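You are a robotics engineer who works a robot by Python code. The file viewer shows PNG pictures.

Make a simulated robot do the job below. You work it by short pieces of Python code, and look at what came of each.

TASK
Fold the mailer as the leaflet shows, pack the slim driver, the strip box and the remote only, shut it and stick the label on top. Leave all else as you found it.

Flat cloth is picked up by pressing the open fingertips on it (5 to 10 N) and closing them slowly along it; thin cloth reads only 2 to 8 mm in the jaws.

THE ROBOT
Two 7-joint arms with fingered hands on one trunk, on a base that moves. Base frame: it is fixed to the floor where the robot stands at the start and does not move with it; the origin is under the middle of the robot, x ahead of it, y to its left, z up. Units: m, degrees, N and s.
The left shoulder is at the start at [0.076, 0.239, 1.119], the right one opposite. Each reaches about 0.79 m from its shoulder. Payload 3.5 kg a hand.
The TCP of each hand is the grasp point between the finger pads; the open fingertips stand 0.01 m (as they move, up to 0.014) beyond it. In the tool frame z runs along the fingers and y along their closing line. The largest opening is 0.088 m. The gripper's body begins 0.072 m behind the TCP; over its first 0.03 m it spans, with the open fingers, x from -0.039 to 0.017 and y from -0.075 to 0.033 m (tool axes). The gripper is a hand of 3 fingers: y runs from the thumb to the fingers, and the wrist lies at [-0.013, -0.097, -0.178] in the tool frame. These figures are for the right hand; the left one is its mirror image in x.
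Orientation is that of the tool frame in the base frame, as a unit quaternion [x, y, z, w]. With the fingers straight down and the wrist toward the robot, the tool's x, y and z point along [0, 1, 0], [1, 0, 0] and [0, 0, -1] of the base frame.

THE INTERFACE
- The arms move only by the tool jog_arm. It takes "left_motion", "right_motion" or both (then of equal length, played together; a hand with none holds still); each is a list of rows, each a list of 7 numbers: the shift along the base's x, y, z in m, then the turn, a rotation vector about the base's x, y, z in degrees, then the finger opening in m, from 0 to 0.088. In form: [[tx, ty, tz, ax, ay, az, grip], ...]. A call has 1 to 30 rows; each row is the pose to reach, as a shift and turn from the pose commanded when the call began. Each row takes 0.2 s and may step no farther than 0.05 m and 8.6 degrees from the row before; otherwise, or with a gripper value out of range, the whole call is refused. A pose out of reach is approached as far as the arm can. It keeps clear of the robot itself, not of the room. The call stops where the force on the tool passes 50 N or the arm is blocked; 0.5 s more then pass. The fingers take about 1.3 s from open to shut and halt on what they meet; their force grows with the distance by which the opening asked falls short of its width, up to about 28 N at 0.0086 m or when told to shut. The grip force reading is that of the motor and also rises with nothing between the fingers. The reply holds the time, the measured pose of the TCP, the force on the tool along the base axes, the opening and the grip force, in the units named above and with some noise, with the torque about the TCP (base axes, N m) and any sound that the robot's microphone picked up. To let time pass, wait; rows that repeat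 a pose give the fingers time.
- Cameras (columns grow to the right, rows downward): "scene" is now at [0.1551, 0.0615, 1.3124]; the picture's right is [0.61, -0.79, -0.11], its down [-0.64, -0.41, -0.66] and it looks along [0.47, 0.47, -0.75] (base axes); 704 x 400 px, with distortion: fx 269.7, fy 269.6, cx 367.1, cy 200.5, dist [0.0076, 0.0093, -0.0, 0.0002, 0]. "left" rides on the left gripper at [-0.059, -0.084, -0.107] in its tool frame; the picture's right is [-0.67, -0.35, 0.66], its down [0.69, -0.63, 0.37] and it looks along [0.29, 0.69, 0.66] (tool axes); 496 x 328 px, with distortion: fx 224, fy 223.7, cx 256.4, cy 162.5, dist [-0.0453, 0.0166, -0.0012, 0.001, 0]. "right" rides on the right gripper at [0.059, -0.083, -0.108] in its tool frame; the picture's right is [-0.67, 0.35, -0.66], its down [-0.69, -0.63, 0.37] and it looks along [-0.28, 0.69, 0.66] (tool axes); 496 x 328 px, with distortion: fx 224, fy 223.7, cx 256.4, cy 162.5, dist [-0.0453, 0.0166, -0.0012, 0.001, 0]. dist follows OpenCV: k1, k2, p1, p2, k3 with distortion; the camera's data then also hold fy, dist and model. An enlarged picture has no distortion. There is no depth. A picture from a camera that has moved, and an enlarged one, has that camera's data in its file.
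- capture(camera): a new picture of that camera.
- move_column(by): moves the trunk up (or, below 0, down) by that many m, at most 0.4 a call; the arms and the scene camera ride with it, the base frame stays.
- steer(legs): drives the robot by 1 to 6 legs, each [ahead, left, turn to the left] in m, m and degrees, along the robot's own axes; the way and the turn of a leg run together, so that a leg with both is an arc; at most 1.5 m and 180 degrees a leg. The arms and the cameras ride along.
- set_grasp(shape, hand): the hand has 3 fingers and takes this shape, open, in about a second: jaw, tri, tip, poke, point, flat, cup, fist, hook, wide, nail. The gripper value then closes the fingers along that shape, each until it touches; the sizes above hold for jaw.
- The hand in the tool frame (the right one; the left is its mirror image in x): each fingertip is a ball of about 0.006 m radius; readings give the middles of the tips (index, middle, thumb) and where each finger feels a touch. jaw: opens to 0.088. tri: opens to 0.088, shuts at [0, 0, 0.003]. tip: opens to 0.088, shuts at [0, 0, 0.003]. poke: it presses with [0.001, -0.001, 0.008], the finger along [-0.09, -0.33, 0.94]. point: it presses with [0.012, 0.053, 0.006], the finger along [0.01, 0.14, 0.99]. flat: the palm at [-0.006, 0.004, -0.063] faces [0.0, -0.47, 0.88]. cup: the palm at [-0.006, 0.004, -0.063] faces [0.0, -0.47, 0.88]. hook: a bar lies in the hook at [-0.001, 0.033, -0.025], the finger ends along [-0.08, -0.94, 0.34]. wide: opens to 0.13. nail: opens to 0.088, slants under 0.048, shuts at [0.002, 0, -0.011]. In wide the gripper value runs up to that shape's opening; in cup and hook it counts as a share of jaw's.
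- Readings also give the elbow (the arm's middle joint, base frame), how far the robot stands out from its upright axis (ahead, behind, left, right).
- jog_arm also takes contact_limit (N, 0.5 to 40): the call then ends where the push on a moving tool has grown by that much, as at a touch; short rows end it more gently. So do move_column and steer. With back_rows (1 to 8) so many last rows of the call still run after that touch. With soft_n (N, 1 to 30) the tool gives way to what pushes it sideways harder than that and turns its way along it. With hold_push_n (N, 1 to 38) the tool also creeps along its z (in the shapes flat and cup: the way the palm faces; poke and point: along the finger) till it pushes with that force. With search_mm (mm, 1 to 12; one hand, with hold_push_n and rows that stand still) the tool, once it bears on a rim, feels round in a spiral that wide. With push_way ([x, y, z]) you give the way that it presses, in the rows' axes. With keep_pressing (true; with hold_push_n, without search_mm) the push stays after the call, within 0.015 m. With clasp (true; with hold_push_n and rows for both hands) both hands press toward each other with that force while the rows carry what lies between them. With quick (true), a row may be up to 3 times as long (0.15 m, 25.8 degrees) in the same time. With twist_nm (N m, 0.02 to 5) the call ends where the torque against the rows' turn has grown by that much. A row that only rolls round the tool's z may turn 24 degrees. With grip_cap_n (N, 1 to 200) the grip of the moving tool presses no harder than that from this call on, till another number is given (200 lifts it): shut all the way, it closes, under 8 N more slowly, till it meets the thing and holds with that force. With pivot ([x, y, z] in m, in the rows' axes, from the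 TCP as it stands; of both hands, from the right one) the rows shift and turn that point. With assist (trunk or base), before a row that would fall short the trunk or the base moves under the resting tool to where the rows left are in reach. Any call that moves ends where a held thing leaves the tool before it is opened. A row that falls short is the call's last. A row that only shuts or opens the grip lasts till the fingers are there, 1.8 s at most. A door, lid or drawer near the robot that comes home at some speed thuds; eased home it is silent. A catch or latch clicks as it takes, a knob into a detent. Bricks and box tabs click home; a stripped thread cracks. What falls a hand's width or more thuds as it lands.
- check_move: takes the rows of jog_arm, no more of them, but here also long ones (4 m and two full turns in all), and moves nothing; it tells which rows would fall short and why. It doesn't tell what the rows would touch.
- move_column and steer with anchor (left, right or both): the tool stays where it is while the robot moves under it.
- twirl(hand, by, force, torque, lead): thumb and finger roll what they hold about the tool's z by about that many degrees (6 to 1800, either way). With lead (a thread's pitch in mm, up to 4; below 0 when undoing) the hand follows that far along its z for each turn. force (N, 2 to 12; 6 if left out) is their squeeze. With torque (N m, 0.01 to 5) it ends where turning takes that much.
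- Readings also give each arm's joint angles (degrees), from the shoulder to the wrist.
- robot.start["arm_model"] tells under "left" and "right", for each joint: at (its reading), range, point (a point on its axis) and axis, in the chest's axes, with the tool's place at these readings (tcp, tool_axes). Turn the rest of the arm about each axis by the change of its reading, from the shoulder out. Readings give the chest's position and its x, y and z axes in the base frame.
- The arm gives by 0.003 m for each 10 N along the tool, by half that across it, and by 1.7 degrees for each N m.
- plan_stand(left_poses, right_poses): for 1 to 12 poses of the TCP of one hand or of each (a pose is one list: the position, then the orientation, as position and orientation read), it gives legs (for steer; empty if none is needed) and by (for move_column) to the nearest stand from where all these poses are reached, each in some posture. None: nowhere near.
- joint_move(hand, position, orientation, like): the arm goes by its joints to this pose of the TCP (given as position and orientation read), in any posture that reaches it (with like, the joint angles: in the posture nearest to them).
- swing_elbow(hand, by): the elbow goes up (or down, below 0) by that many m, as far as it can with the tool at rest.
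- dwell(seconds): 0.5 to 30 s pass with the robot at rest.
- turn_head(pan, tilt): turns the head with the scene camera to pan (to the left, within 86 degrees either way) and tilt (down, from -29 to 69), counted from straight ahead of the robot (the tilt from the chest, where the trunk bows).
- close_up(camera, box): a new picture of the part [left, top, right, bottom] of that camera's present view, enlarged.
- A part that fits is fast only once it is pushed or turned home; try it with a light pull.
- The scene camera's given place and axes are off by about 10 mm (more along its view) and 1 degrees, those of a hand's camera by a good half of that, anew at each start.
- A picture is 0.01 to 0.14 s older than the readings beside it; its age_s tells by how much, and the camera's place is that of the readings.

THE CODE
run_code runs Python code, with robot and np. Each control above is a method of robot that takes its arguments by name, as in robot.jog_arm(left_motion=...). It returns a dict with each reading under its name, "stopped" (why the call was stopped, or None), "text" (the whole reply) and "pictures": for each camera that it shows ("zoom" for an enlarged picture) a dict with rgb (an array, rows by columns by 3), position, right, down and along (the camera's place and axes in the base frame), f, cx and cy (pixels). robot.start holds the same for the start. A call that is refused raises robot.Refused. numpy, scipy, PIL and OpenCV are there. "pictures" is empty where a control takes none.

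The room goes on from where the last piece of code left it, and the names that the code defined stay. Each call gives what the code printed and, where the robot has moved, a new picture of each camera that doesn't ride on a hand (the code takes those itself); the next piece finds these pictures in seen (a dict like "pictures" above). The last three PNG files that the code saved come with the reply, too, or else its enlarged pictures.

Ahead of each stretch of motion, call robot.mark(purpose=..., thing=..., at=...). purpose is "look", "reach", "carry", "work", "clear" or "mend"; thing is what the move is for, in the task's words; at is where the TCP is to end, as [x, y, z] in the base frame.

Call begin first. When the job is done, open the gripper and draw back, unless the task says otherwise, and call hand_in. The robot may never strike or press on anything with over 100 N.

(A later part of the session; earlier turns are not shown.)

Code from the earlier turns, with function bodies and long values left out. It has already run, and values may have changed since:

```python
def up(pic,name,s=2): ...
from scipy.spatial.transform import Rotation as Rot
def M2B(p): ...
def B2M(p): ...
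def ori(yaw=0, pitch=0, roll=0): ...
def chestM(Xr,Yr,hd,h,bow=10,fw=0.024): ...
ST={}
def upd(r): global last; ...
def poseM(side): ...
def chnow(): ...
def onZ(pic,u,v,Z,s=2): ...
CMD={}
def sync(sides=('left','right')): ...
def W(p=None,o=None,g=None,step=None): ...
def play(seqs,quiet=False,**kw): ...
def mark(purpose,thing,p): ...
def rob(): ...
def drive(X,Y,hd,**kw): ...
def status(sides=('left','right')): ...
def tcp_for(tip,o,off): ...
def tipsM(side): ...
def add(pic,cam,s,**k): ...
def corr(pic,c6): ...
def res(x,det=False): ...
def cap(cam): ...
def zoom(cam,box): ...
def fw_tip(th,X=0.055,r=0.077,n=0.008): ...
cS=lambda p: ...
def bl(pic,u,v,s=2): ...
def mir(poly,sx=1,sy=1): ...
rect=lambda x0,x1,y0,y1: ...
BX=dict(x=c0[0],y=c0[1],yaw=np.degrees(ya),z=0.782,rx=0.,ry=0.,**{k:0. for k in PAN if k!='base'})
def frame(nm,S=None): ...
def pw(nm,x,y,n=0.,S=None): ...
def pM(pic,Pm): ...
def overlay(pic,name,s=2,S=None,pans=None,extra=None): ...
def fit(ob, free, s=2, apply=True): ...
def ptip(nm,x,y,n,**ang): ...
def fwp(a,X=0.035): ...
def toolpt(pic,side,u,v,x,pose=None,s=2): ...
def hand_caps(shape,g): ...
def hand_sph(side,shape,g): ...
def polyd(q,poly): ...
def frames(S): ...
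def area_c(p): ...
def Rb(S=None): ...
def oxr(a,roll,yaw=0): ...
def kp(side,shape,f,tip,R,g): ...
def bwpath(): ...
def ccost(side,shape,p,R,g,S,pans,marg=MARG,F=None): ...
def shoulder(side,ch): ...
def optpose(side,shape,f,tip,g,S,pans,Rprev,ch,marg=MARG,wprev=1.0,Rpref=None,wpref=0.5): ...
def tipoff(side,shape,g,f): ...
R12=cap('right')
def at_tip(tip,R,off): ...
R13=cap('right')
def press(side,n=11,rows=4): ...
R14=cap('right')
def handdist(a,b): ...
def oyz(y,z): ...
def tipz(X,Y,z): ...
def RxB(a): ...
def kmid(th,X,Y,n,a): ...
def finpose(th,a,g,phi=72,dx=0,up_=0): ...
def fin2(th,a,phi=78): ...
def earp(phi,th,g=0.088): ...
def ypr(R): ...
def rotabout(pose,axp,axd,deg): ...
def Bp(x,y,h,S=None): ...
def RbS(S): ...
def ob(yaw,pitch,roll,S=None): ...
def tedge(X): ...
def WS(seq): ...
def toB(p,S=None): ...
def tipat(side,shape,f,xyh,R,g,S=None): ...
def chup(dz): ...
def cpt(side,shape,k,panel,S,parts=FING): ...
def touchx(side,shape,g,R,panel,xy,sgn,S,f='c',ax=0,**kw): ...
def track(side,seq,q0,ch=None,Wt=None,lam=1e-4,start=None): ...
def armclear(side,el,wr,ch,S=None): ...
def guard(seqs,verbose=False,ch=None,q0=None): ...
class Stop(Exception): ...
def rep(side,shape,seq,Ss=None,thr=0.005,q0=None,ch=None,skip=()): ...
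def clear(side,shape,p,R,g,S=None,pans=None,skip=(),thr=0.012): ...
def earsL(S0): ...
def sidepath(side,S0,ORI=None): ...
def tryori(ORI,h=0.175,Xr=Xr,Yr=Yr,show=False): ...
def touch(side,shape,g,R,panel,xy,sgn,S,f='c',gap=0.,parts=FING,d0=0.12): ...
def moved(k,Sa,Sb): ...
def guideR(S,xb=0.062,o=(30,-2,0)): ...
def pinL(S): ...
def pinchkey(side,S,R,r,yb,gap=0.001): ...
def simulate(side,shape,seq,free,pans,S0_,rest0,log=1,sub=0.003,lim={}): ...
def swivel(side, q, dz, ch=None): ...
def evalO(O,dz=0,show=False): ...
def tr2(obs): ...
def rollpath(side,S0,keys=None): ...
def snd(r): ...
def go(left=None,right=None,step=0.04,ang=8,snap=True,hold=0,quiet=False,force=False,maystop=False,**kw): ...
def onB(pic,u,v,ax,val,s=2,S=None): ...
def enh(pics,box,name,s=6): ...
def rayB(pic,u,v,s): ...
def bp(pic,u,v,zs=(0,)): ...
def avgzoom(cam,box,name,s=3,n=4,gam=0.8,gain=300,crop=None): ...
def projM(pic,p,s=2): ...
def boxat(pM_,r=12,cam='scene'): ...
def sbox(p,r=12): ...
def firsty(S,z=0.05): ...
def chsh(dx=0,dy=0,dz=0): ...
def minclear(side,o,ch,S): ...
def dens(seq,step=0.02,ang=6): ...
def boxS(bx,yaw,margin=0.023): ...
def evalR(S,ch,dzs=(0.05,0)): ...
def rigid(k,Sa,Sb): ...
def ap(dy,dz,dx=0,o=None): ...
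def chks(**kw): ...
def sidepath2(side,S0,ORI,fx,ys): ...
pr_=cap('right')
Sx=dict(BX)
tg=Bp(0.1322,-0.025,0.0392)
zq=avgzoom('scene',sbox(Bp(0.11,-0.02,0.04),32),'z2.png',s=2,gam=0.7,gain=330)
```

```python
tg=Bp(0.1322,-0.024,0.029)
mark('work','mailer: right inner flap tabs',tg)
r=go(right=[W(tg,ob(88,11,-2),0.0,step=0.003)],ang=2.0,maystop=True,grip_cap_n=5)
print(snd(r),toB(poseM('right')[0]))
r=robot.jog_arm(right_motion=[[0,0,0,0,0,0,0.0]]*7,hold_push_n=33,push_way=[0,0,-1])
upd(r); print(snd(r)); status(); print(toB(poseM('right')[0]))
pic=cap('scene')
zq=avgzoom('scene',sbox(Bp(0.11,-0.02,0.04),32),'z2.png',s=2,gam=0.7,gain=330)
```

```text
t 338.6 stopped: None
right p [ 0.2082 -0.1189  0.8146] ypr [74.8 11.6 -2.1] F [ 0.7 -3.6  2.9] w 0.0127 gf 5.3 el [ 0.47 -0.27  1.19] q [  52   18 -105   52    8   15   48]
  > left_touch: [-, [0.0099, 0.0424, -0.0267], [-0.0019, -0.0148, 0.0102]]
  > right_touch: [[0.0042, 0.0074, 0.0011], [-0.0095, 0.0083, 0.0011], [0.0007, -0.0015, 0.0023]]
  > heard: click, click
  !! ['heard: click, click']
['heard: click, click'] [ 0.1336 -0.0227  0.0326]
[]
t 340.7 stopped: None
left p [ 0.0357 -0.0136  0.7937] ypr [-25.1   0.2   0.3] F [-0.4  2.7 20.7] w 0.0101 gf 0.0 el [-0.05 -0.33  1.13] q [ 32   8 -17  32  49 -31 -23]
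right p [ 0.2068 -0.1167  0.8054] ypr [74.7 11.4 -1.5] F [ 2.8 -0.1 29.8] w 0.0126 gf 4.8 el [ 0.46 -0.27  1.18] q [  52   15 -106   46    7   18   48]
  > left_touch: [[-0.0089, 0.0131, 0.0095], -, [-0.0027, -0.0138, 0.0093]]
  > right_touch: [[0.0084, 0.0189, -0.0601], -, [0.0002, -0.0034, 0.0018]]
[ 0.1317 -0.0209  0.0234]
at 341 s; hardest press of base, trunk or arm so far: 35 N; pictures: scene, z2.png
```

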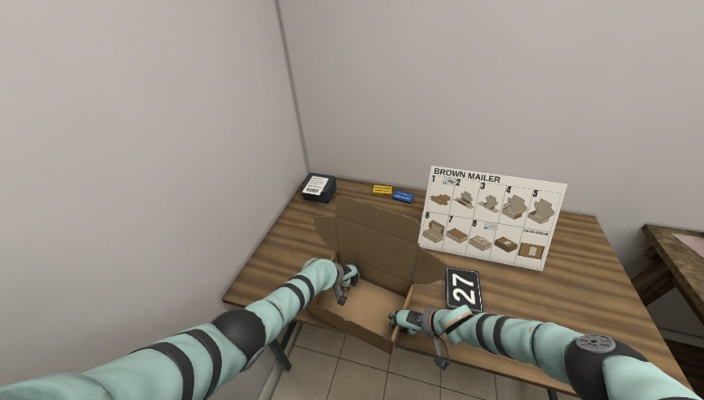

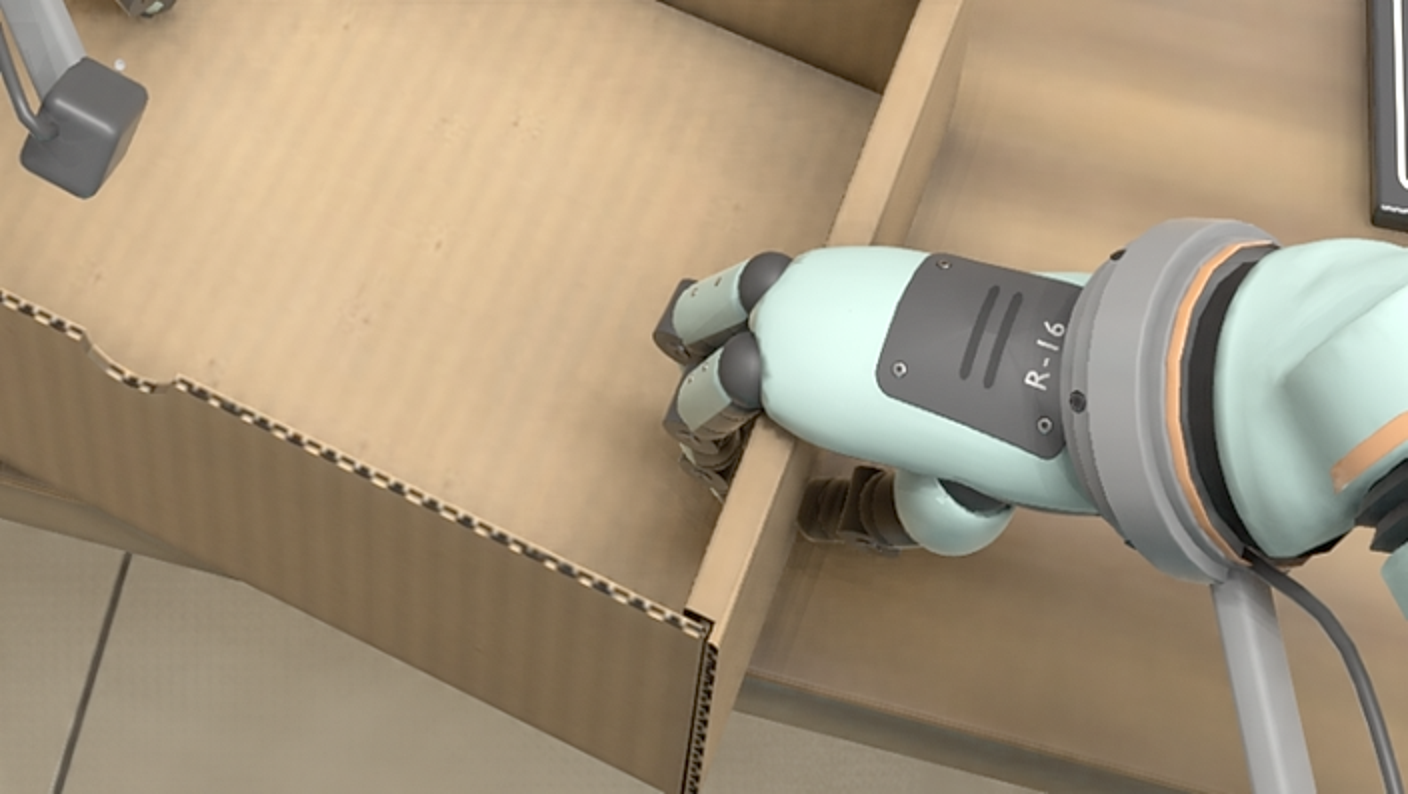

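```python
BX.update(sR=90,tR=90,iR=90,tL=90,iL=90)
cands={k:v for k,v in globals().items() if isinstance(v,dict) and 'rgb' in v and 'position' in v}
cands['start_scene']=robot.start['pictures']['scene']
tgt=np.array([0.37,0.45,0.79])
for k,v in cands.items():
    c=B2M(np.array(v['position'])); 
    uv=projM(v,tgt,1); h,w=v['rgb'].shape[:2]
    d=M2B(tgt)-np.array(v['position'])
    if d@np.array(v['along'])>0 and 0<uv[0]<w and 0<uv[1]<h:
        # X of the sight line where it passes the leaflet
        t=(0.27-c[1])/(tgt[1]-c[1]); px=c+(tgt-c)*t
        print(k,np.round(c,2),'f',round(v['f']),'uv',np.round(uv),'pass',np.round(px,2))
```

```text
S3 [ 0.18 -0.55  1.4 ] f 270 uv [358. 125.] pass [0.34 0.27 0.9 ]
S4 [ 0.24 -0.38  1.4 ] f 270 uv [353. 151.] pass [0.34 0.27 0.92]
S5 [ 0.11 -0.36  1.4 ] f 270 uv [490. 165.] pass [0.31 0.27 0.93]
R5 [ 0.11 -0.28  0.95] f 224 uv [366. 251.] pass [0.31 0.27 0.83]
R6 [ 0.06 -0.31  0.89] f 224 uv [380. 227.] pass [0.3  0.27 0.81]
S6 [ 0.11 -0.36  1.4 ] f 270 uv [490. 166.] pass [0.31 0.27 0.93]
R7 [ 0.04 -0.28  0.83] f 224 uv [380. 239.] pass [0.29 0.27 0.8 ]
R8 [ 0.03 -0.15  0.94] f 224 uv [434. 235.] pass [0.27 0.27 0.84]
R9 [ 0.03 -0.2   0.93] f 224 uv [420. 231.] pass [0.28 0.27 0.83]
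R10 [-0.01 -0.09  0.94] f 224 uv [487. 252.] pass [0.24 0.27 0.84]
R11 [ 0.01 -0.17  0.94] f 224 uv [432. 238.] pass [0.27 0.27 0.83]
S11 [ 0.11 -0.37  1.4 ] f 270 uv [492. 165.] pass [0.31 0.27 0.93]
cs0 [ 0.16 -0.51  1.31] f 270 uv [504.  98.] pass [0.33 0.27 0.89]
cs3 [ 0.18 -0.56  1.4 ] f 270 uv [360. 124.] pass [0.34 0.27 0.9 ]
cs5 [ 0.11 -0.36  1.4 ] f 270 uv [492. 165.] pass [0.31 0.27 0.93]
pr [ 0.31 -0.16  0.89] f 224 uv [365.  71.] pass [0.35 0.27 0.82]
R12 [0.11 0.11 0.98] f 224 uv [409. 150.] pass [0.23 0.27 0.89]
R13 [0.12 0.11 0.91] f 224 uv [481. 128.] pass [0.23 0.27 0.85]
R14 [0.11 0.11 0.92] f 224 uv [474. 129.] pass [0.24 0.27 0.86]
z15 [ 0.11 -0.28  1.4 ] f 596 uv [563.  26.] pass [0.31 0.27 0.94]
z16 [ 0.11 -0.28  1.4 ] f 596 uv [563.  26.] pass [0.31 0.27 0.94]
z17 [ 0.11 -0.28  1.4 ] f 596 uv [563.  26.] pass [0.31 0.27 0.94]
z18 [ 0.11 -0.28  1.4 ] f 596 uv [563.  26.] pass [0.31 0.27 0.94]
z19 [ 0.11 -0.28  1.4 ] f 536 uv [542.  63.] pass [0.31 0.27 0.94]
z20 [ 0.11 -0.28  1.4 ] f 536 uv [542.  63.] pass [0.31 0.27 0.94]
z21 [ 0.11 -0.28  1.4 ] f 536 uv [542.  63.] pass [0.31 0.27 0.94]
z22 [ 0.11 -0.28  1.4 ] f 536 uv [542.  63.] pass [0.31 0.27 0.94]
z23 [ 0.11 -0.28  1.4 ] f 511 uv [533.  60.] pass [0.31 0.27 0.94]
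z24 [ 0.11 -0.28  1.4 ] f 511 uv [533.  60.] pass [0.31 0.27 0.94]
z25 [ 0.11 -0.28  1.4 ] f 487 uv [524.  94.] pass [0.31 0.27 0.94]
z26 [ 0.11 -0.28  1.4 ] f 670 uv [564.  30.] pass [0.31 0.27 0.94]
z27 [ 0.11 -0.28  1.4 ] f 487 uv [524.  94.] pass [0.31 0.27 0.94]
z28 [ 0.11 -0.28  1.4 ] f 487 uv [524.  94.] pass [0.31 0.27 0.94]
z30 [ 0.11 -0.28  1.4 ] f 429 uv [503. 130.] pass [0.31 0.27 0.94]
z32 [ 0.11 -0.28  1.4 ] f 429 uv [503. 130.] pass [0.31 0.27 0.94]
l [ 0.05 -0.18  0.9 ] f 224 uv [ 70. 326.] pass [0.28 0.27 0.82]
rr [ 0.31 -0.16  0.89] f 224 uv [364.  71.] pass [0.35 0.27 0.82]
ps [ 0.19 -0.44  1.5 ] f 270 uv [460. 190.] pass [0.33 0.27 0.93]
pic [ 0.19 -0.45  1.58] f 270 uv [455. 206.] pass [0.33 0.27 0.95]
start_scene [ 0.16 -0.51  1.31] f 270 uv [501.  99.] pass [0.33 0.27 0.89]
at 341 s; hardest press of base, trunk or arm so far: 35 N; pictures: none, as the robot has not moved
```

```python
up(R12,'a.png',3); up(R13,'b.png',3); up(R14,'c.png',3)
```

```text
at 341 s; hardest press of base, trunk or arm so far: 35 N; pictures: a.png, b.png, c.png
```

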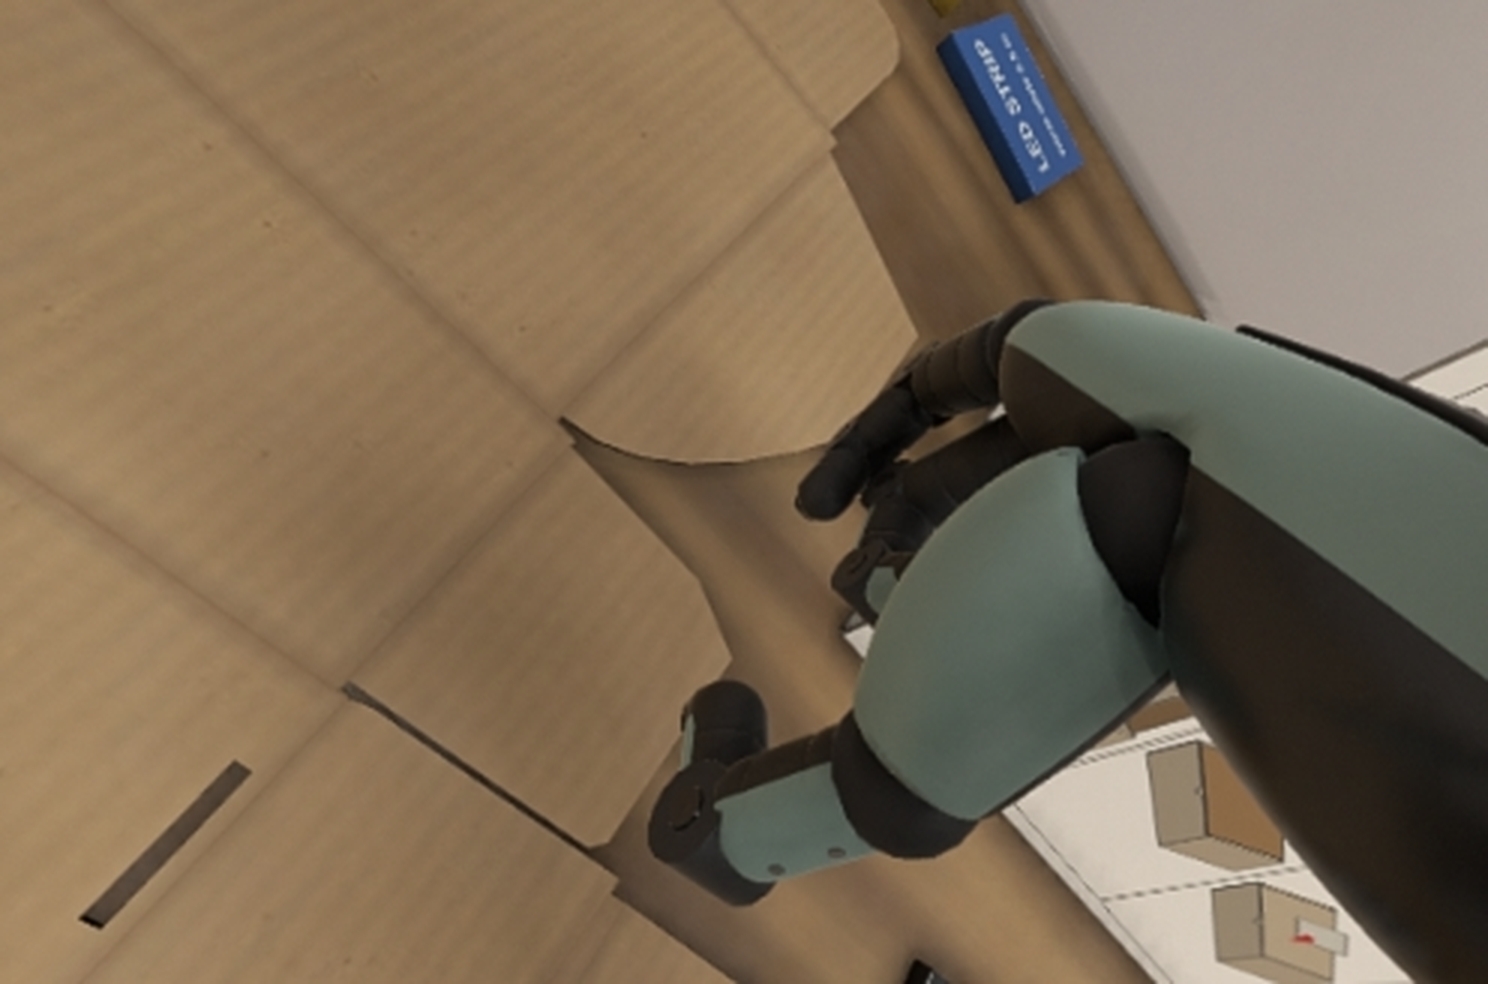

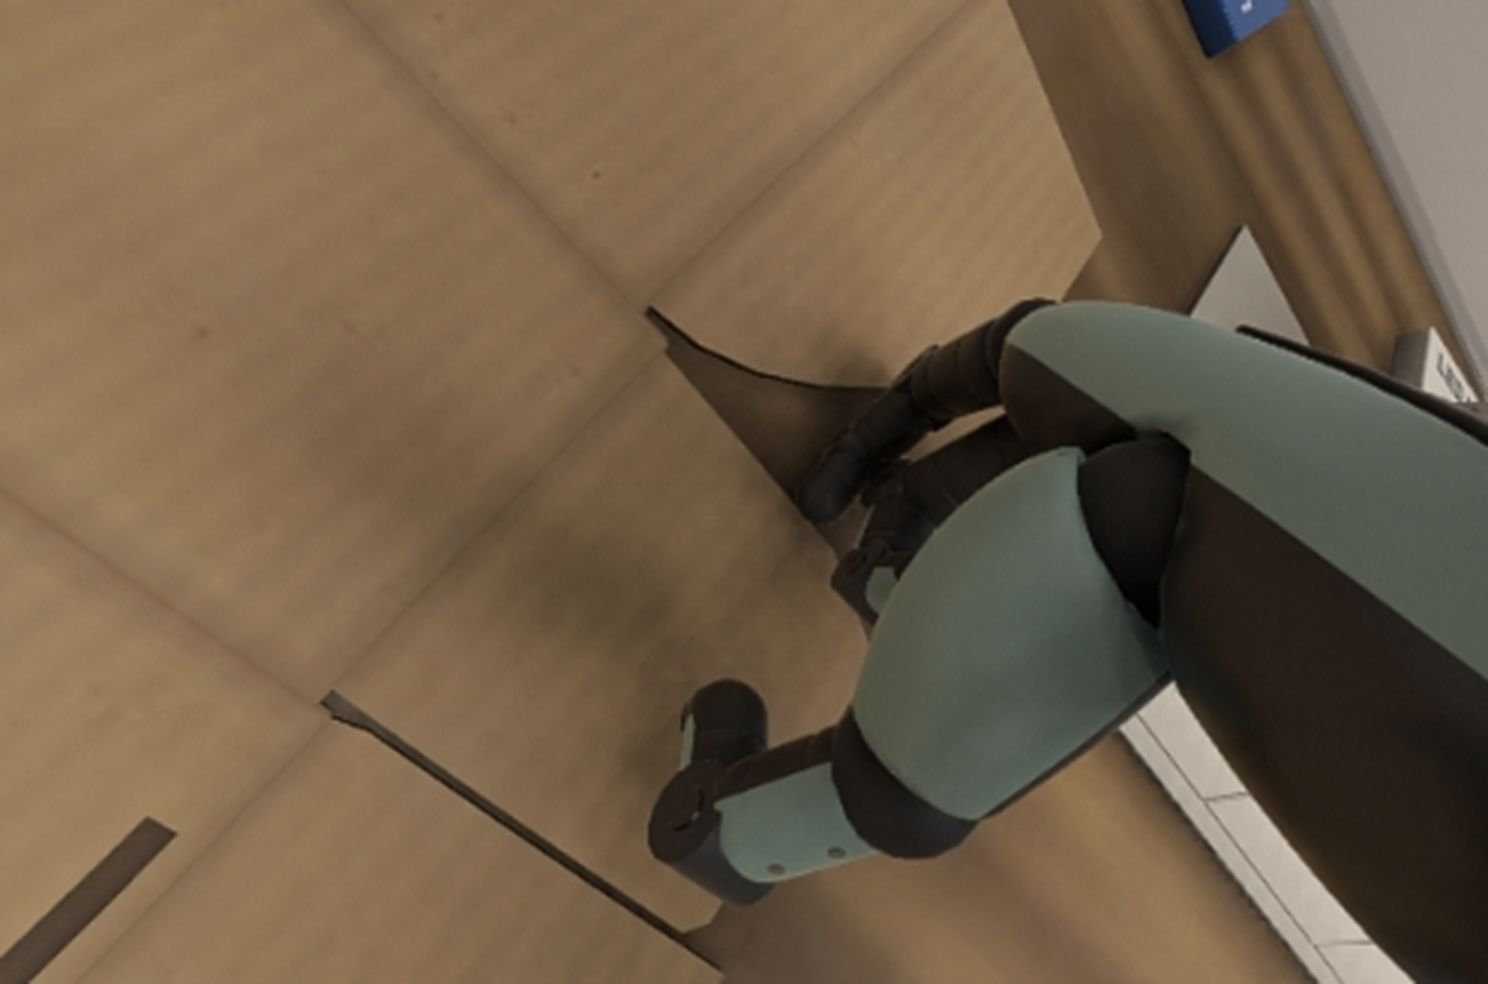

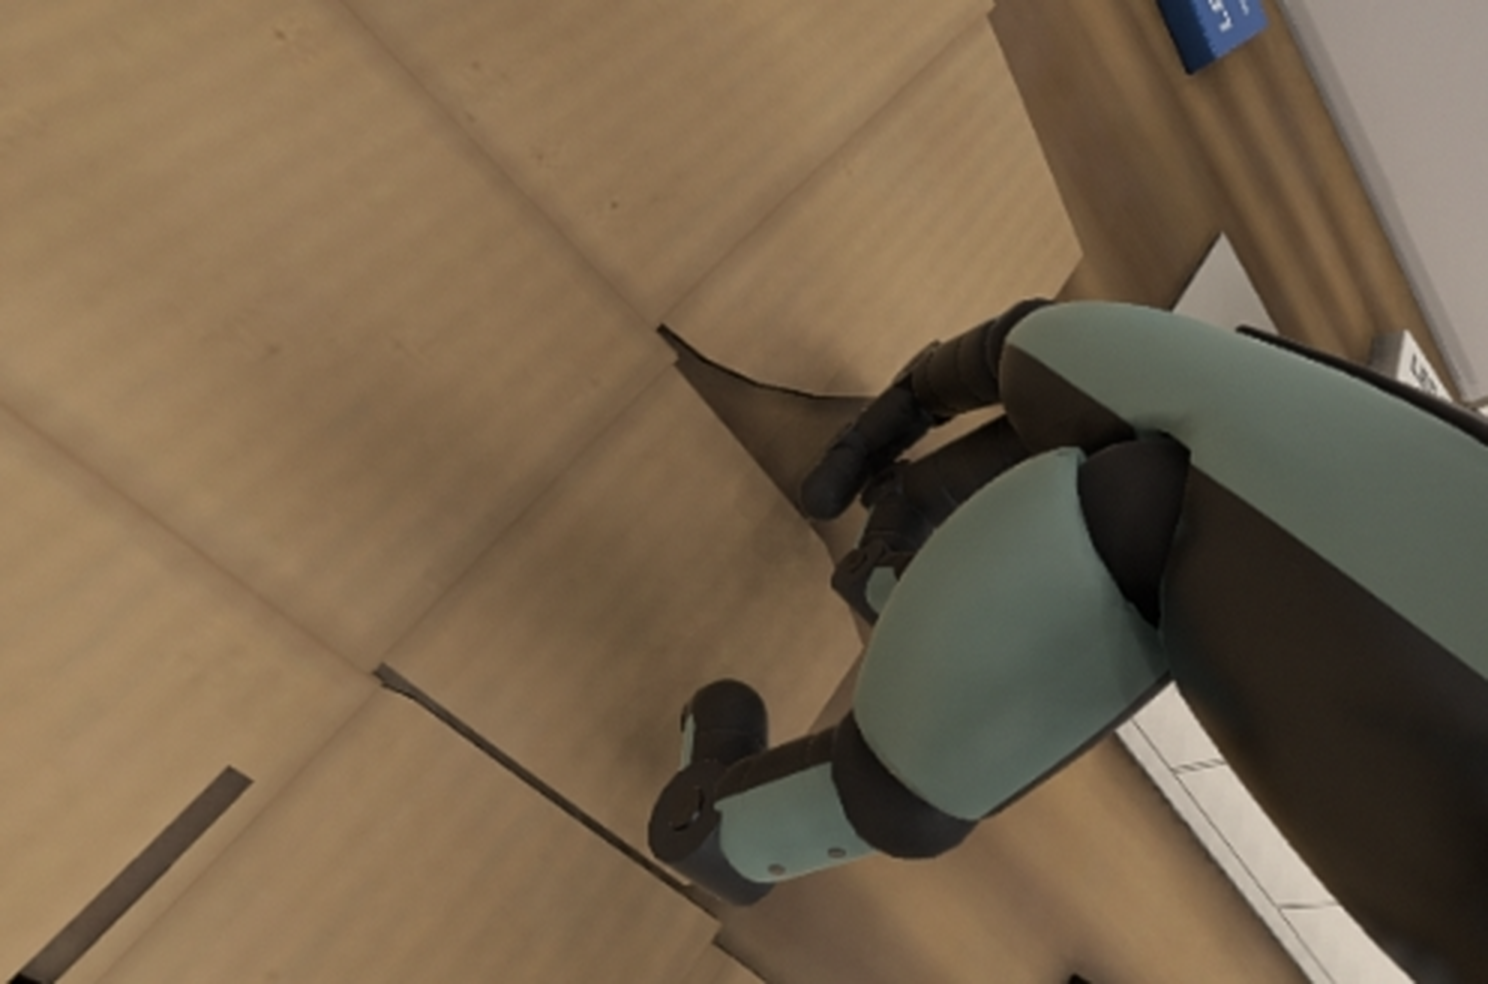

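```python
for nm,pc,(u,v),Z in [('stand corner',R13,(1246,226),0.783),('stand corner',R14,(1222,232),0.783),('LED bottom front-left',R13,(1393,372),0.78),('LED bottom back-left',R13,(1401,336),0.78),('LED top back-left',R13,(1432,327),0.80),('LED top front-left',R13,(1419,385),0.80),
   ('strip bl',R12,(1019,203),0.78),('strip bl2',R12,(936,47),0.78),('strip t1',R12,(1036,195),0.797),('strip t2',R12,(952,33),0.797),('strip t3',R12,(1008,14),0.797),('strip t4',R12,(1083,163),0.797),('back edge',R12,(1100,140),0.78),('back edge',R13,(1400,250),0.78)]:
    print(nm,np.round(onZ(pc,u,v,Z,3),3))
pic=cap('scene')
z1=avgzoom('scene',[360,170,450,220],'z1.png',s=2,gam=0.9,gain=280)
for u,v in (): pass
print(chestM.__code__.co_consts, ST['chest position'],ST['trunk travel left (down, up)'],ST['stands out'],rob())
```

```text
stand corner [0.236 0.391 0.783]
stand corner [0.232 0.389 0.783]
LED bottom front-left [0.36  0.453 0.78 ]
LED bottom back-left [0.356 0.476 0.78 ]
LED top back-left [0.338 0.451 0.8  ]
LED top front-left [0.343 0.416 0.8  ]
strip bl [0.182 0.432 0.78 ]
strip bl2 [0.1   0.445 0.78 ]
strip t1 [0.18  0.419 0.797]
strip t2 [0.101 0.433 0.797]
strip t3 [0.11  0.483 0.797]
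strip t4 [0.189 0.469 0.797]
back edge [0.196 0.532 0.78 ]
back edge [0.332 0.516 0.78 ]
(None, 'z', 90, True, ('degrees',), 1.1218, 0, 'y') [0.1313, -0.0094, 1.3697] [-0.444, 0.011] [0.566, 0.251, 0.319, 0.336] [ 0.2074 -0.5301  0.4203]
at 341 s; hardest press of base, trunk or arm so far: 35 N; pictures: z1.png
```

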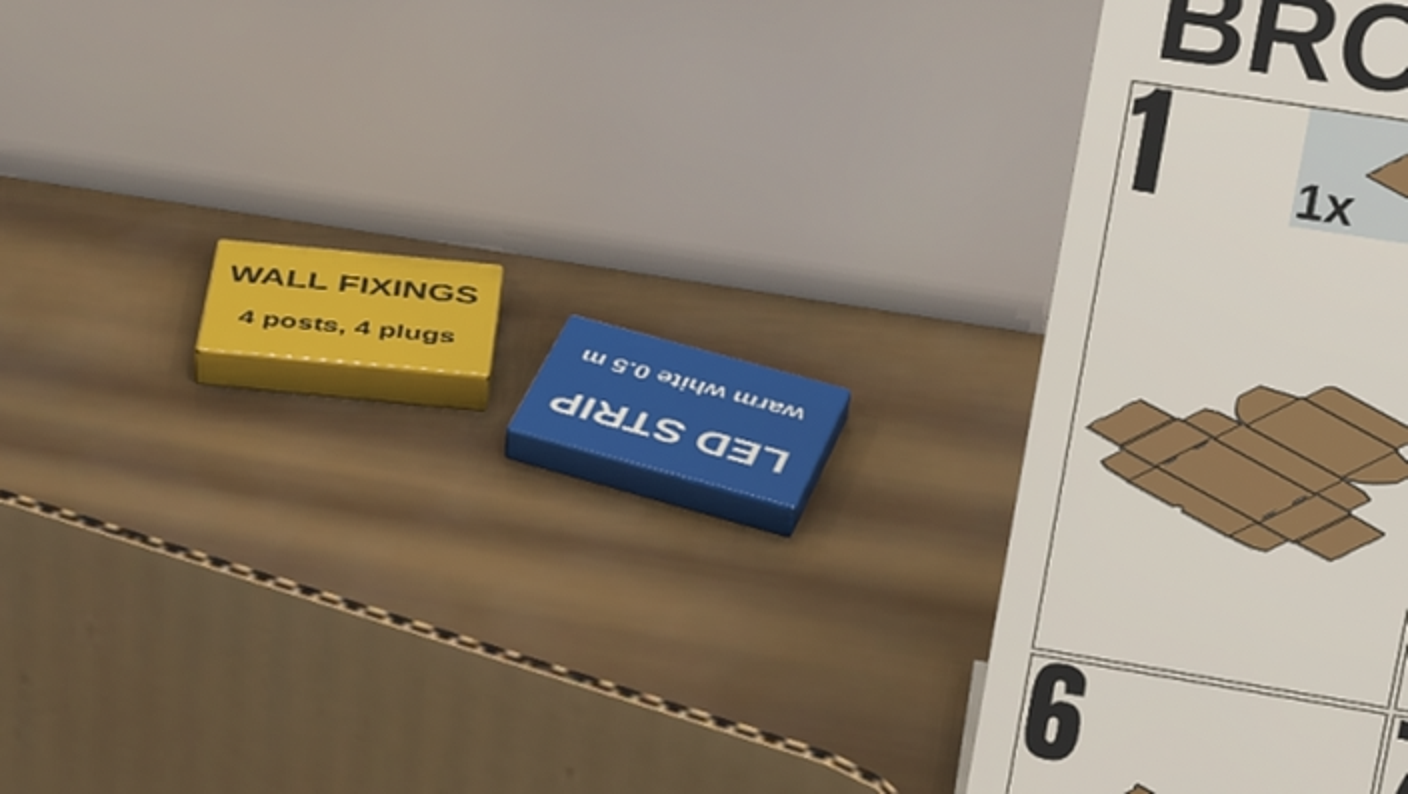

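```python
RMB=np.array([M2B(np.array(v,float))-M2B(np.zeros(3)) for v in np.eye(3)]).T
def poseB(p,R): return list(M2B(np.array(p,float)))+list(Rot.from_matrix(RMB@R).as_quat())
def stand(side,poses):
    r=robot.plan_stand(**{side+'_poses':[[float(x) for x in poseB(p,R)] for p,R in poses]})
    return r
print(np.round(ori(0,0,0),2)); print(np.round(ori(0,30,0),2)); print(np.round(ori(30,0,0),2)); print(np.round(ori(0,0,30),2))
r=stand('left',[((0.145,0.45,0.79),ori(-10,20,0))]); print(r['text'])
for side in ('left','right'):
  for X in (0.40,0.6):
    for o_ in ((0,0,0),(0,30,0),(-60,20,0),(60,20,0)):
        r=stand(side,[((X,0.46,0.79),ori(*o_))]); print(side,X,o_,r['text'].replace('\n',' | ')[:200])
```

```text
[[-1.  0.  0.]
 [ 0.  1.  0.]
 [ 0.  0. -1.]]
[[-1.    0.    0.  ]
 [ 0.    0.87  0.5 ]
 [ 0.    0.5  -0.87]]
[[-0.87 -0.5   0.  ]
 [-0.5   0.87  0.  ]
 [ 0.    0.   -1.  ]]
[[-0.87  0.   -0.5 ]
 [ 0.    1.    0.  ]
 [ 0.5   0.   -0.87]]
legs: [[0.225, 0.0, 0.0], [0.0, 0.0, -15.0]]
by: -0.3
left 0.4 (0, 0, 0) legs: [[0.15, -0.075, 0.0], [0.0, 0.0, -90.0]] | by: -0.3
left 0.4 (0, 30, 0) legs: [[0.15, 0.0, 0.0], [0.0, 0.0, -60.0]] | by: -0.3
left 0.4 (-60, 20, 0) legs: [[0.15, 0.0, 0.0], [0.0, 0.0, -60.0]] | by: -0.3
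left 0.4 (60, 20, 0) legs: [[0.15, -0.075, 0.0], [0.0, 0.0, -90.0]] | by: -0.4
left 0.6 (0, 0, 0) legs: [[0.15, -0.075, 0.0], [0.0, 0.0, -90.0]] | by: -0.4
left 0.6 (0, 30, 0) legs: [[0.15, -0.075, 0.0], [0.0, 0.0, -90.0]] | by: -0.4
left 0.6 (-60, 20, 0) legs: [[0.15, -0.075, 0.0], [0.0, 0.0, -90.0]] | by: -0.4
left 0.6 (60, 20, 0) legs: None | by: None
right 0.4 (0, 0, 0) legs: [[0.225, 0.0, 0.0], [0.0, 0.0, 30.0]] | by: -0.3
right 0.4 (0, 30, 0) legs: [[0.15, 0.0, 0.0], [0.0, 0.0, 15.0]] | by: -0.4
right 0.4 (-60, 20, 0) legs: [[0.225, -0.075, 0.0], [0.0, 0.0, 60.0]] | by: -0.3
right 0.4 (60, 20, 0) legs: [[0.225, -0.075, 0.0], [0.0, 0.0, 60.0]] | by: -0.3
right 0.6 (0, 0, 0) legs: [[0.225, -0.075, 0.0], [0.0, 0.0, 15.0]] | by: -0.3
right 0.6 (0, 30, 0) legs: [[0.225, -0.075, 0.0], [0.0, 0.0, 15.0]] | by: -0.3
right 0.6 (-60, 20, 0) legs: [[0.225, -0.075, 0.0], [0.0, 0.0, 60.0]] | by: -0.3
right 0.6 (60, 20, 0) legs: None | by: None
at 341 s; hardest press of base, trunk or arm so far: 35 N; pictures: scene
```

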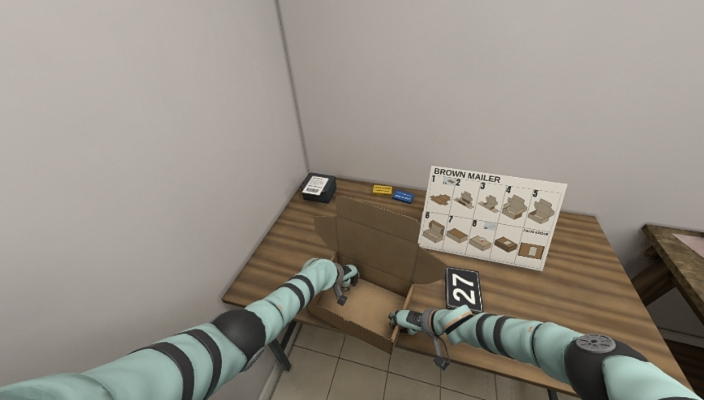

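```python
zw=zoom('scene',[270,190,520,400]); overlay(zw,'z1.png',2)
S=dict(BX); S['lid']=-2.6; S['bw']=90
def wingkeys(side,S0,tab,u=0.063,v=0.085,g=0.04):
    c='R' if side=='right' else 'L'; sg=1 if side=='right' else -1
    K_=[];SS=[]
    for th,lam,psi,roll,pit in tab:
        S_=dict(S0); S_['w'+c]=th; S_['lid']=lam
        R_=ob(-sg*psi,pit,sg*roll,S0)
        k=touch(side,'jaw',g,R_,'w'+c,(sg*(0.1227+u),0.174+v),-1,S_,f='f',parts=('itip','index','mid','mtip'),d0=0.03)
        K_.append((k[0],k[1],g)); SS.append(S_)
    return K_,SS
TAB=[(0,-2.6,-5,50,0),(20,3,3,50,0),(40,5,12,50,0),(60,5,22,50,0),(80,3,34,50,0),(100,-2,46,50,0),(118,-6,58,50,0),(132,-8,68,50,0)]
KW,SW=wingkeys('right',S,TAB)
qR=np.array(ST['right_joint angles'])
rep('right','jaw',KW,SW,0.008,qR,chnow())
pL,RL=poseM('left')
for k,s_ in zip(KW,SW):
    print(np.round(toB(k[0]),3),np.round(cpt('right','jaw',k,'wR',s_),3), 'hands',round(handdist(('left','jaw',pL,RL,0.012),('right','jaw',k[0],k[1],k[2])),3))
```

```text
0 [ 0.284 -0.036  0.956] g0.040 [ 25  32 -49  82  36 -22  81]  el [ 0.58 -0.37  1.14] itip/wR:0.0 mtip/wR:1.3 
1 [ 0.273 -0.065  0.956] g0.040 [ 12  23 -36  91  21 -34  88]  el [ 0.55 -0.43  1.1 ] itip/wR:0.0 mtip/wR:2.1 
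2 [ 0.256 -0.084  0.953] g0.040 [  3  11 -30  95   5 -41  93]  el [ 0.49 -0.48  1.07] itip/wR:0.0 mtip/wR:3.5 
3 [ 0.235 -0.095  0.952] g0.040 [ -3  -3 -26  94 -14 -43  99]  el [ 0.42 -0.52  1.07] itip/wR:0.0 mtip/wR:5.1 
4 [ 0.211 -0.095  0.953] g0.040 [ -8 -19 -22  89 -41 -42 112]  el [ 0.34 -0.53  1.09] itip/wR:0.0 mtip/wR:6.4 
5 [ 0.188 -0.082  0.959] g0.040 [ -5 -31 -18  78 -65 -48 134]  el [ 0.29 -0.52  1.11] itip/wR:0.0 mtip/wR:7.2 
6 [ 0.168 -0.064  0.963] g0.040 [  7 -37 -10  62 -77 -62 158]  el [ 0.26 -0.47  1.14] itip/wR:0.0 mtip/wR:7.2 
7 [ 0.155 -0.047  0.963] g0.040 [ 28 -39   4  40 -77 -78 180]  el [ 0.25 -0.41  1.17] itip/wR:0.0 mtip/wR:7.0 
Traceback (most recent call last):
  File "code242", line 18, in <module>
    print(np.round(toB(k[0]),3),np.round(cpt('right','jaw',k,'wR',s_),3), 'hands',round(handdist(('left','jaw',pL,RL,0.012),('right','jaw',k[0],k[1],k[2])),3))
                                                                                        ~~~~~~~~^^^^^^^^^^^^^^^^^^^^^^^^^^^^^^^^^^^^^^^^^^^^^^^^^^^^^^^^^^^
  File "code48", line 4, in handdist
    Pa,Ra,Na=hand_sph('left',a[0],a[3]); Pb,Rb_,Nb=hand_sph('right',b[0],b[3])
             ~~~~~~~~^^^^^^^^^^^^^^^^^^
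  File "code38", line 28, in hand_sph
    C,_=hand_caps(shape,g); Pn=[];Rn=[];Nn=[]
        ~~~~~~~~~^^^^^^^^^
  File "code38", line 17, in hand_caps
    tt=np.array([0,-h-0.0065,0.003]); td=tt+np.array([0,-0.009*(1-k)-0.001,-0.019])
ValueError: setting an array element with a sequence. The requested array has an inhomogeneous shape after 1 dimensions. The detected shape was (3,) + inhomogeneous part.
at 341 s; hardest press of base, trunk or arm so far: 35 N; pictures: z1.png
```

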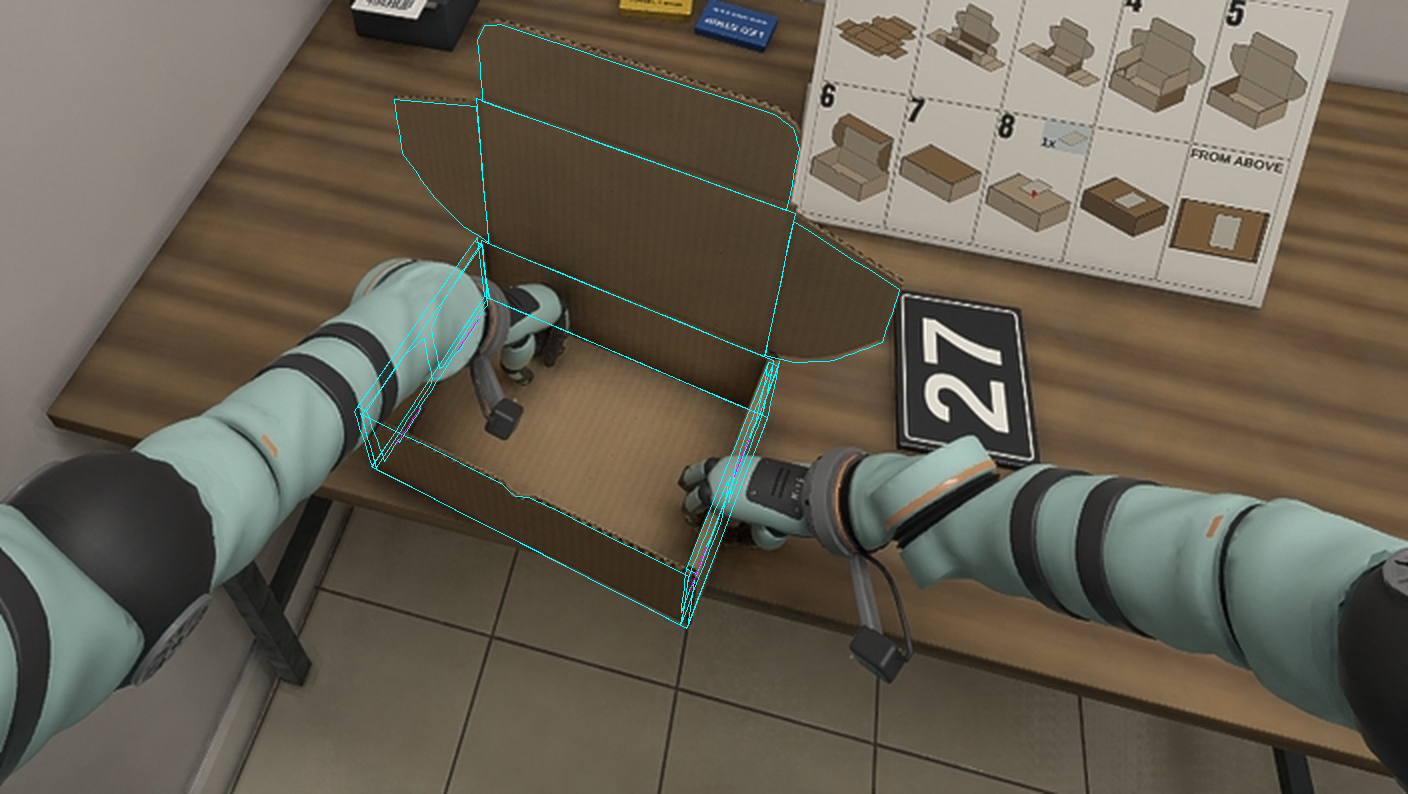

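```python
def hd(kl,kr,sl='jaw',sr='jaw'): return handdist((sl,kl[0],kl[1],kl[2]),(sr,kr[0],kr[1],kr[2]))
def wingkeys(side,S0,tab,u=0.063,v=0.085):
    c='R' if side=='right' else 'L'; sg=1 if side=='right' else -1
    K_=[];SS=[]
    for th,lam,yaw,pit,roll,g in tab:
        S_=dict(S0); S_['w'+c]=th; S_['lid']=lam
        R_=ob(sg*yaw,pit,sg*roll,S0)
        k=touch(side,'jaw',g,R_,'w'+c,(sg*(0.1227+u),0.174+v),-1,S_,f='f',parts=('itip','index','mid','mtip'),d0=0.03)
        K_.append((k[0],k[1],g)); SS.append(S_)
    return K_,SS
TAB=[(0,-2.6,8,0,50,0.04),(20,3,6,3,50,0.04),(40,5,4,8,50,0.04),(60,5,4,16,48,0.04),(80,3,6,26,44,0.04),(100,-2,10,36,38,0.04),(118,-6,14,44,32,0.04),(132,-8,16,50,28,0.04)]
KW,SW=wingkeys('right',S,TAB)
rep('right','jaw',KW,SW,0.012,qR,chnow())
for k,s_ in zip(KW,SW):
    print(np.round(toB(k[0]),3),np.round(cpt('right','jaw',k,'wR',s_),3), 'hands',hd((pL,RL,0.012),k))
```

```text
0 [ 0.285 -0.036  0.956] g0.040 [ 30  36 -55  81  39 -17  81]  el [ 0.59 -0.35  1.16] mid/wR:10.6 itip/wR:0.0 mtip/wR:1.7 index/wR:8.7 
1 [ 0.276 -0.065  0.955] g0.040 [ 18  30 -43  89  26 -26  84]  el [ 0.58 -0.41  1.12] itip/wR:0.0 mtip/wR:3.4 index/wR:11.5 
2 [ 0.261 -0.085  0.951] g0.040 [  7  20 -35  93  11 -30  86]  el [ 0.53 -0.46  1.09] itip/wR:0.0 mtip/wR:5.5 
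3 [ 0.242 -0.097  0.947] g0.040 [ -1   7 -29  93  -9 -28  85]  el [ 0.47 -0.5   1.07] itip/wR:0.0 mtip/wR:8.0 
4 [ 0.221 -0.1    0.945] g0.040 [ -8  -9 -23  89 -35 -19  83]  el [ 0.4  -0.54  1.07] itip/wR:0.0 mtip/wR:10.0 index/wR:10.8 
5 [ 0.2   -0.091  0.947] g0.040 [-12 -31  -4  81 -70   5  73]  el [ 0.29 -0.54  1.11] itip/wR:0.0 mtip/wR:10.3 index/wR:9.3 
6 [ 0.183 -0.076  0.947] g0.040 [ -3 -45  19  72 -71  26  41]  el [ 0.25 -0.51  1.15] itip/wR:0.0 mtip/wR:8.5 index/wR:8.7 
7 [ 0.171 -0.061  0.945] g0.040 [  6 -45  30  62 -64  37  20]  el [ 0.25 -0.48  1.15] itip/wR:0.0 mtip/wR:6.0 index/wR:8.9 
[0.19  0.075 0.174] [ 0.183  0.263 -0.008] hands (np.float64(0.211), 'cam', 'ttip')
[0.188 0.045 0.173] [ 0.182  0.264 -0.008] hands (np.float64(0.194), 'cam', 'ttip')
[0.178 0.022 0.169] [ 0.182  0.264 -0.008] hands (np.float64(0.174), 'cam', 'ttip')
[0.162 0.006 0.165] [ 0.183  0.264 -0.008] hands (np.float64(0.151), 'cam', 'ttip')
[ 0.141 -0.001  0.163] [ 0.185  0.264 -0.008] hands (np.float64(0.127), 'cam', 'ttip')
[0.119 0.003 0.165] [ 0.188  0.264 -0.008] hands (np.float64(0.108), 'cam', 'ttip')
[0.099 0.014 0.165] [ 0.19   0.263 -0.008] hands (np.float64(0.095), 'cam', 'ttip')
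[0.084 0.025 0.163] [ 0.191  0.262 -0.008] hands (np.float64(0.087), 'cam', 'cam')
at 341 s; hardest press of base, trunk or arm so far: 35 N; pictures: none, as the robot has not moved
```

```python
TAB=[(0,-2.6,12,0,50,0.04),(20,3,14,3,50,0.04),(40,5,18,8,48,0.04),(60,5,24,14,44,0.04),(80,3,32,22,36,0.04),(100,-2,40,30,26,0.04),(118,-6,46,36,16,0.04),(132,-8,50,40,10,0.04)]
KW,SW=wingkeys('right',S,TAB)
pR,RR=poseM('right')
k0=KW[0]
A=[(Bp(0.132,-0.022,0.045),ob(88,11,-2),0.035),(Bp(0.135,-0.022,0.105),ob(85,10,2),0.04),(Bp(0.19,0.0,0.15),ob(50,5,25),0.04),(Bp(0.235,0.06,0.18),ob(18,0,47),0.045),(k0[0]+Rb(S)@np.array([0.030,0.008,0.01]),k0[1],0.045),(k0[0]+Rb(S)@np.array([0.0,0.007,0.0]),k0[1],0.042)]
seq=dens([(pR,RR,0.02)]+A,0.03,15)
rep('right','jaw',seq+KW,[S]*len(seq)+SW,0.012,qR,chnow())
for k,s_ in zip(KW,SW):
    print(np.round(toB(k[0]),3),np.round(cpt('right','jaw',k,'wR',s_),3), 'hands',hd((pL,RL,0.012),k))
```

```text
0 [ 0.207 -0.117  0.805] g0.020 [  52   13 -107   43    7   20   48]  el [ 0.46 -0.28  1.18] itip/eFR:6.5 mtip/eFR:6.0 ttip/eFR:9.5 index/eFR:11.6 palm/eFR:3.9 mid/sR:11.4 itip/sR:11.0 mtip/sR:10.5 ttip/sR:5.0 palm/sR:-1.1 mid/tR:4.4 index/tR:6.6 palm/tR:-3.3 mid/iR:4.4 itip/iR:3.5 mtip/iR:3.0 index/iR:6.6 palm/iR:-3.3 
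1 [ 0.207 -0.118  0.827] g0.035 [  55   18 -107   54    8   14   50]  el [ 0.48 -0.27  1.2 ] itip/iR:10.6 mtip/iR:10.1 
2 [ 0.208 -0.118  0.847] g0.037 [  58   21 -108   60   10   11   53]  el [ 0.49 -0.26  1.22] itip/iR:10.5 mtip/iR:9.8 
3 [ 0.209 -0.118  0.867] g0.038 [  61   24 -109   66   12    8   56]  el [ 0.5  -0.25  1.23] itip/tR:10.4 mtip/tR:9.4 itip/iR:10.4 mtip/iR:9.4 
4 [ 0.21  -0.119  0.887] g0.040 [  64   26 -110   71   15    6   59]  el [ 0.51 -0.24  1.25]  
5 [ 0.229 -0.115  0.902] g0.040 [  63   32 -107   76   20    3   65]  el [ 0.53 -0.25  1.26]  
6 [ 0.249 -0.112  0.917] g0.040 [  61   37 -104   81   26   -1   71]  el [ 0.56 -0.25  1.26]  
7 [ 0.268 -0.109  0.932] g0.040 [  60   42 -101   85   32   -5   77]  el [ 0.59 -0.26  1.27]  
8 [ 0.287 -0.093  0.942] g0.042 [ 55  45 -94  85  34  -2  80]  el [ 0.61 -0.28  1.26]  
9 [ 0.306 -0.077  0.952] g0.043 [ 50  48 -87  84  37  -1  83]  el [ 0.62 -0.3   1.25] itip/wR:11.5 index/wR:8.2 
10 [ 0.326 -0.061  0.962] g0.045 [ 44  50 -80  84  40  -1  86]  el [ 0.64 -0.32  1.24]  
11 [ 0.318 -0.035  0.966] g0.045 [ 40  45 -72  81  40  -5  87]  el [ 0.62 -0.32  1.21]  
12 [ 0.304 -0.032  0.961] g0.043 [ 40  43 -71  79  40  -6  87]  el [ 0.61 -0.32  1.2 ] itip/wR:10.9 
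13 [ 0.289 -0.029  0.956] g0.042 [ 40  40 -70  77  39  -7  87]  el [ 0.6  -0.32  1.2 ] itip/wR:9.5 
14 [ 0.287 -0.036  0.956] g0.040 [ 38  40 -68  78  38  -9  87]  el [ 0.6  -0.33  1.19] mid/wR:11.9 itip/wR:0.0 mtip/wR:2.4 index/wR:9.4 
15 [ 0.28  -0.065  0.955] g0.040 [ 29  39 -59  85  31 -14  86]  el [ 0.61 -0.36  1.16] itip/wR:0.0 mtip/wR:4.5 
16 [ 0.268 -0.085  0.951] g0.040 [ 22  35 -53  89  24 -18  85]  el [ 0.6  -0.39  1.14] itip/wR:0.0 mtip/wR:7.2 
17 [ 0.252 -0.098  0.948] g0.040 [ 18  32 -50  91  17 -21  82]  el [ 0.58 -0.41  1.12] itip/wR:0.0 mtip/wR:9.6 index/wR:11.0 
18 [ 0.234 -0.102  0.946] g0.040 [ 16  27 -49  91   7 -22  77]  el [ 0.56 -0.42  1.11] itip/wR:0.0 mtip/wR:10.4 index/wR:7.2 
19 [ 0.214 -0.092  0.947] g0.040 [ 16  23 -48  88  -5 -19  71]  el [ 0.54 -0.42  1.1 ] itip/wR:0.0 mtip/wR:8.1 index/wR:3.8 
20 [ 0.198 -0.075  0.947] g0.040 [ 17  18 -46  83 -16 -13  65]  el [ 0.52 -0.41  1.1 ] mid/wR:6.5 itip/wR:0.0 mtip/wR:3.5 index/wR:2.7 
21 [ 0.188 -0.059  0.946] g0.040 [ 18  14 -44  76 -24  -4  60]  el [ 0.5  -0.41  1.09] mid/wR:3.2 itip/wR:0.6 mtip/wR:0.0 index/wR:3.9 
[0.192 0.076 0.174] [ 0.182  0.264 -0.008] hands (np.float64(0.214), 'cam', 'ttip')
[0.191 0.046 0.173] [ 0.182  0.264 -0.008] hands (np.float64(0.201), 'cam', 'ttip')
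[0.184 0.024 0.169] [ 0.183  0.264 -0.008] hands (np.float64(0.186), 'cam', 'ttip')
[0.172 0.007 0.166] [ 0.185  0.264 -0.008] hands (np.float64(0.17), 'cam', 'ttip')
[ 0.155 -0.     0.164] [ 0.187  0.264 -0.008] hands (np.float64(0.153), 'cam', 'ttip')
[0.134 0.005 0.165] [ 0.19   0.264 -0.008] hands (np.float64(0.137), 'cam', 'ttip')
[0.114 0.018 0.165] [ 0.191  0.264 -0.009] hands (np.float64(0.126), 'cam', 'ttip')
[0.1   0.031 0.164] [ 0.183  0.262 -0.009] hands (np.float64(0.123), 'cam', 'ttip')
at 341 s; hardest press of base, trunk or arm so far: 35 N; pictures: none, as the robot has not moved
```

```python
KW,SW=wingkeys('right',S,TAB,u=0.062,v=0.074)
k0=KW[0]
sync(('right',)); CMD['right']=(CMD['right'][0]-np.array([0,0,0.010]),CMD['right'][1],0.0)
A=[W(Bp(0.132,-0.022,0.027),ob(88,11,-2),0.028,step=0.006),W(Bp(0.133,-0.022,0.05),ob(88,11,-2),0.038,step=0.02),W(Bp(0.135,-0.022,0.107),ob(85,10,2),0.04),W(Bp(0.20,-0.008,0.145),ob(50,5,25),0.042),W(Bp(0.245,0.055,0.17),ob(18,0,47),0.045),W(k0[0]+Rb(S)@np.array([0.030,0.008,0.008]),k0[1],0.045),W(k0[0]+Rb(S)@np.array([0.0,0.007,0.0]),k0[1],0.042,step=0.02)]
mark('reach','mailer: right lid wing',k0[0])
r=go(right=A,grip_cap_n=200)
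zw=zoom('scene',[330,220,530,400]); overlay(zw,'z1.png',2,S)
pr_=cap('right'); up(pr_,'r.png',2)
```

```text
t 346.4 stopped: None
right p [ 0.2882 -0.0313  0.9436] ypr [-0.3  0.  49.8] F [ 0.4 -1.  -0.1] w 0.0431 gf 0.0 el [ 0.6  -0.32  1.19] q [ 38  40 -70  76  40  -6  83]
  > left_touch: [[-0.0075, 0.0133, 0.0097], [0.0114, 0.0436, -0.0261], [-0.0027, -0.0155, 0.0109]]
at 346 s; hardest press of base, trunk or arm so far: 35 N; pictures: scene, z1.png, r.png
```

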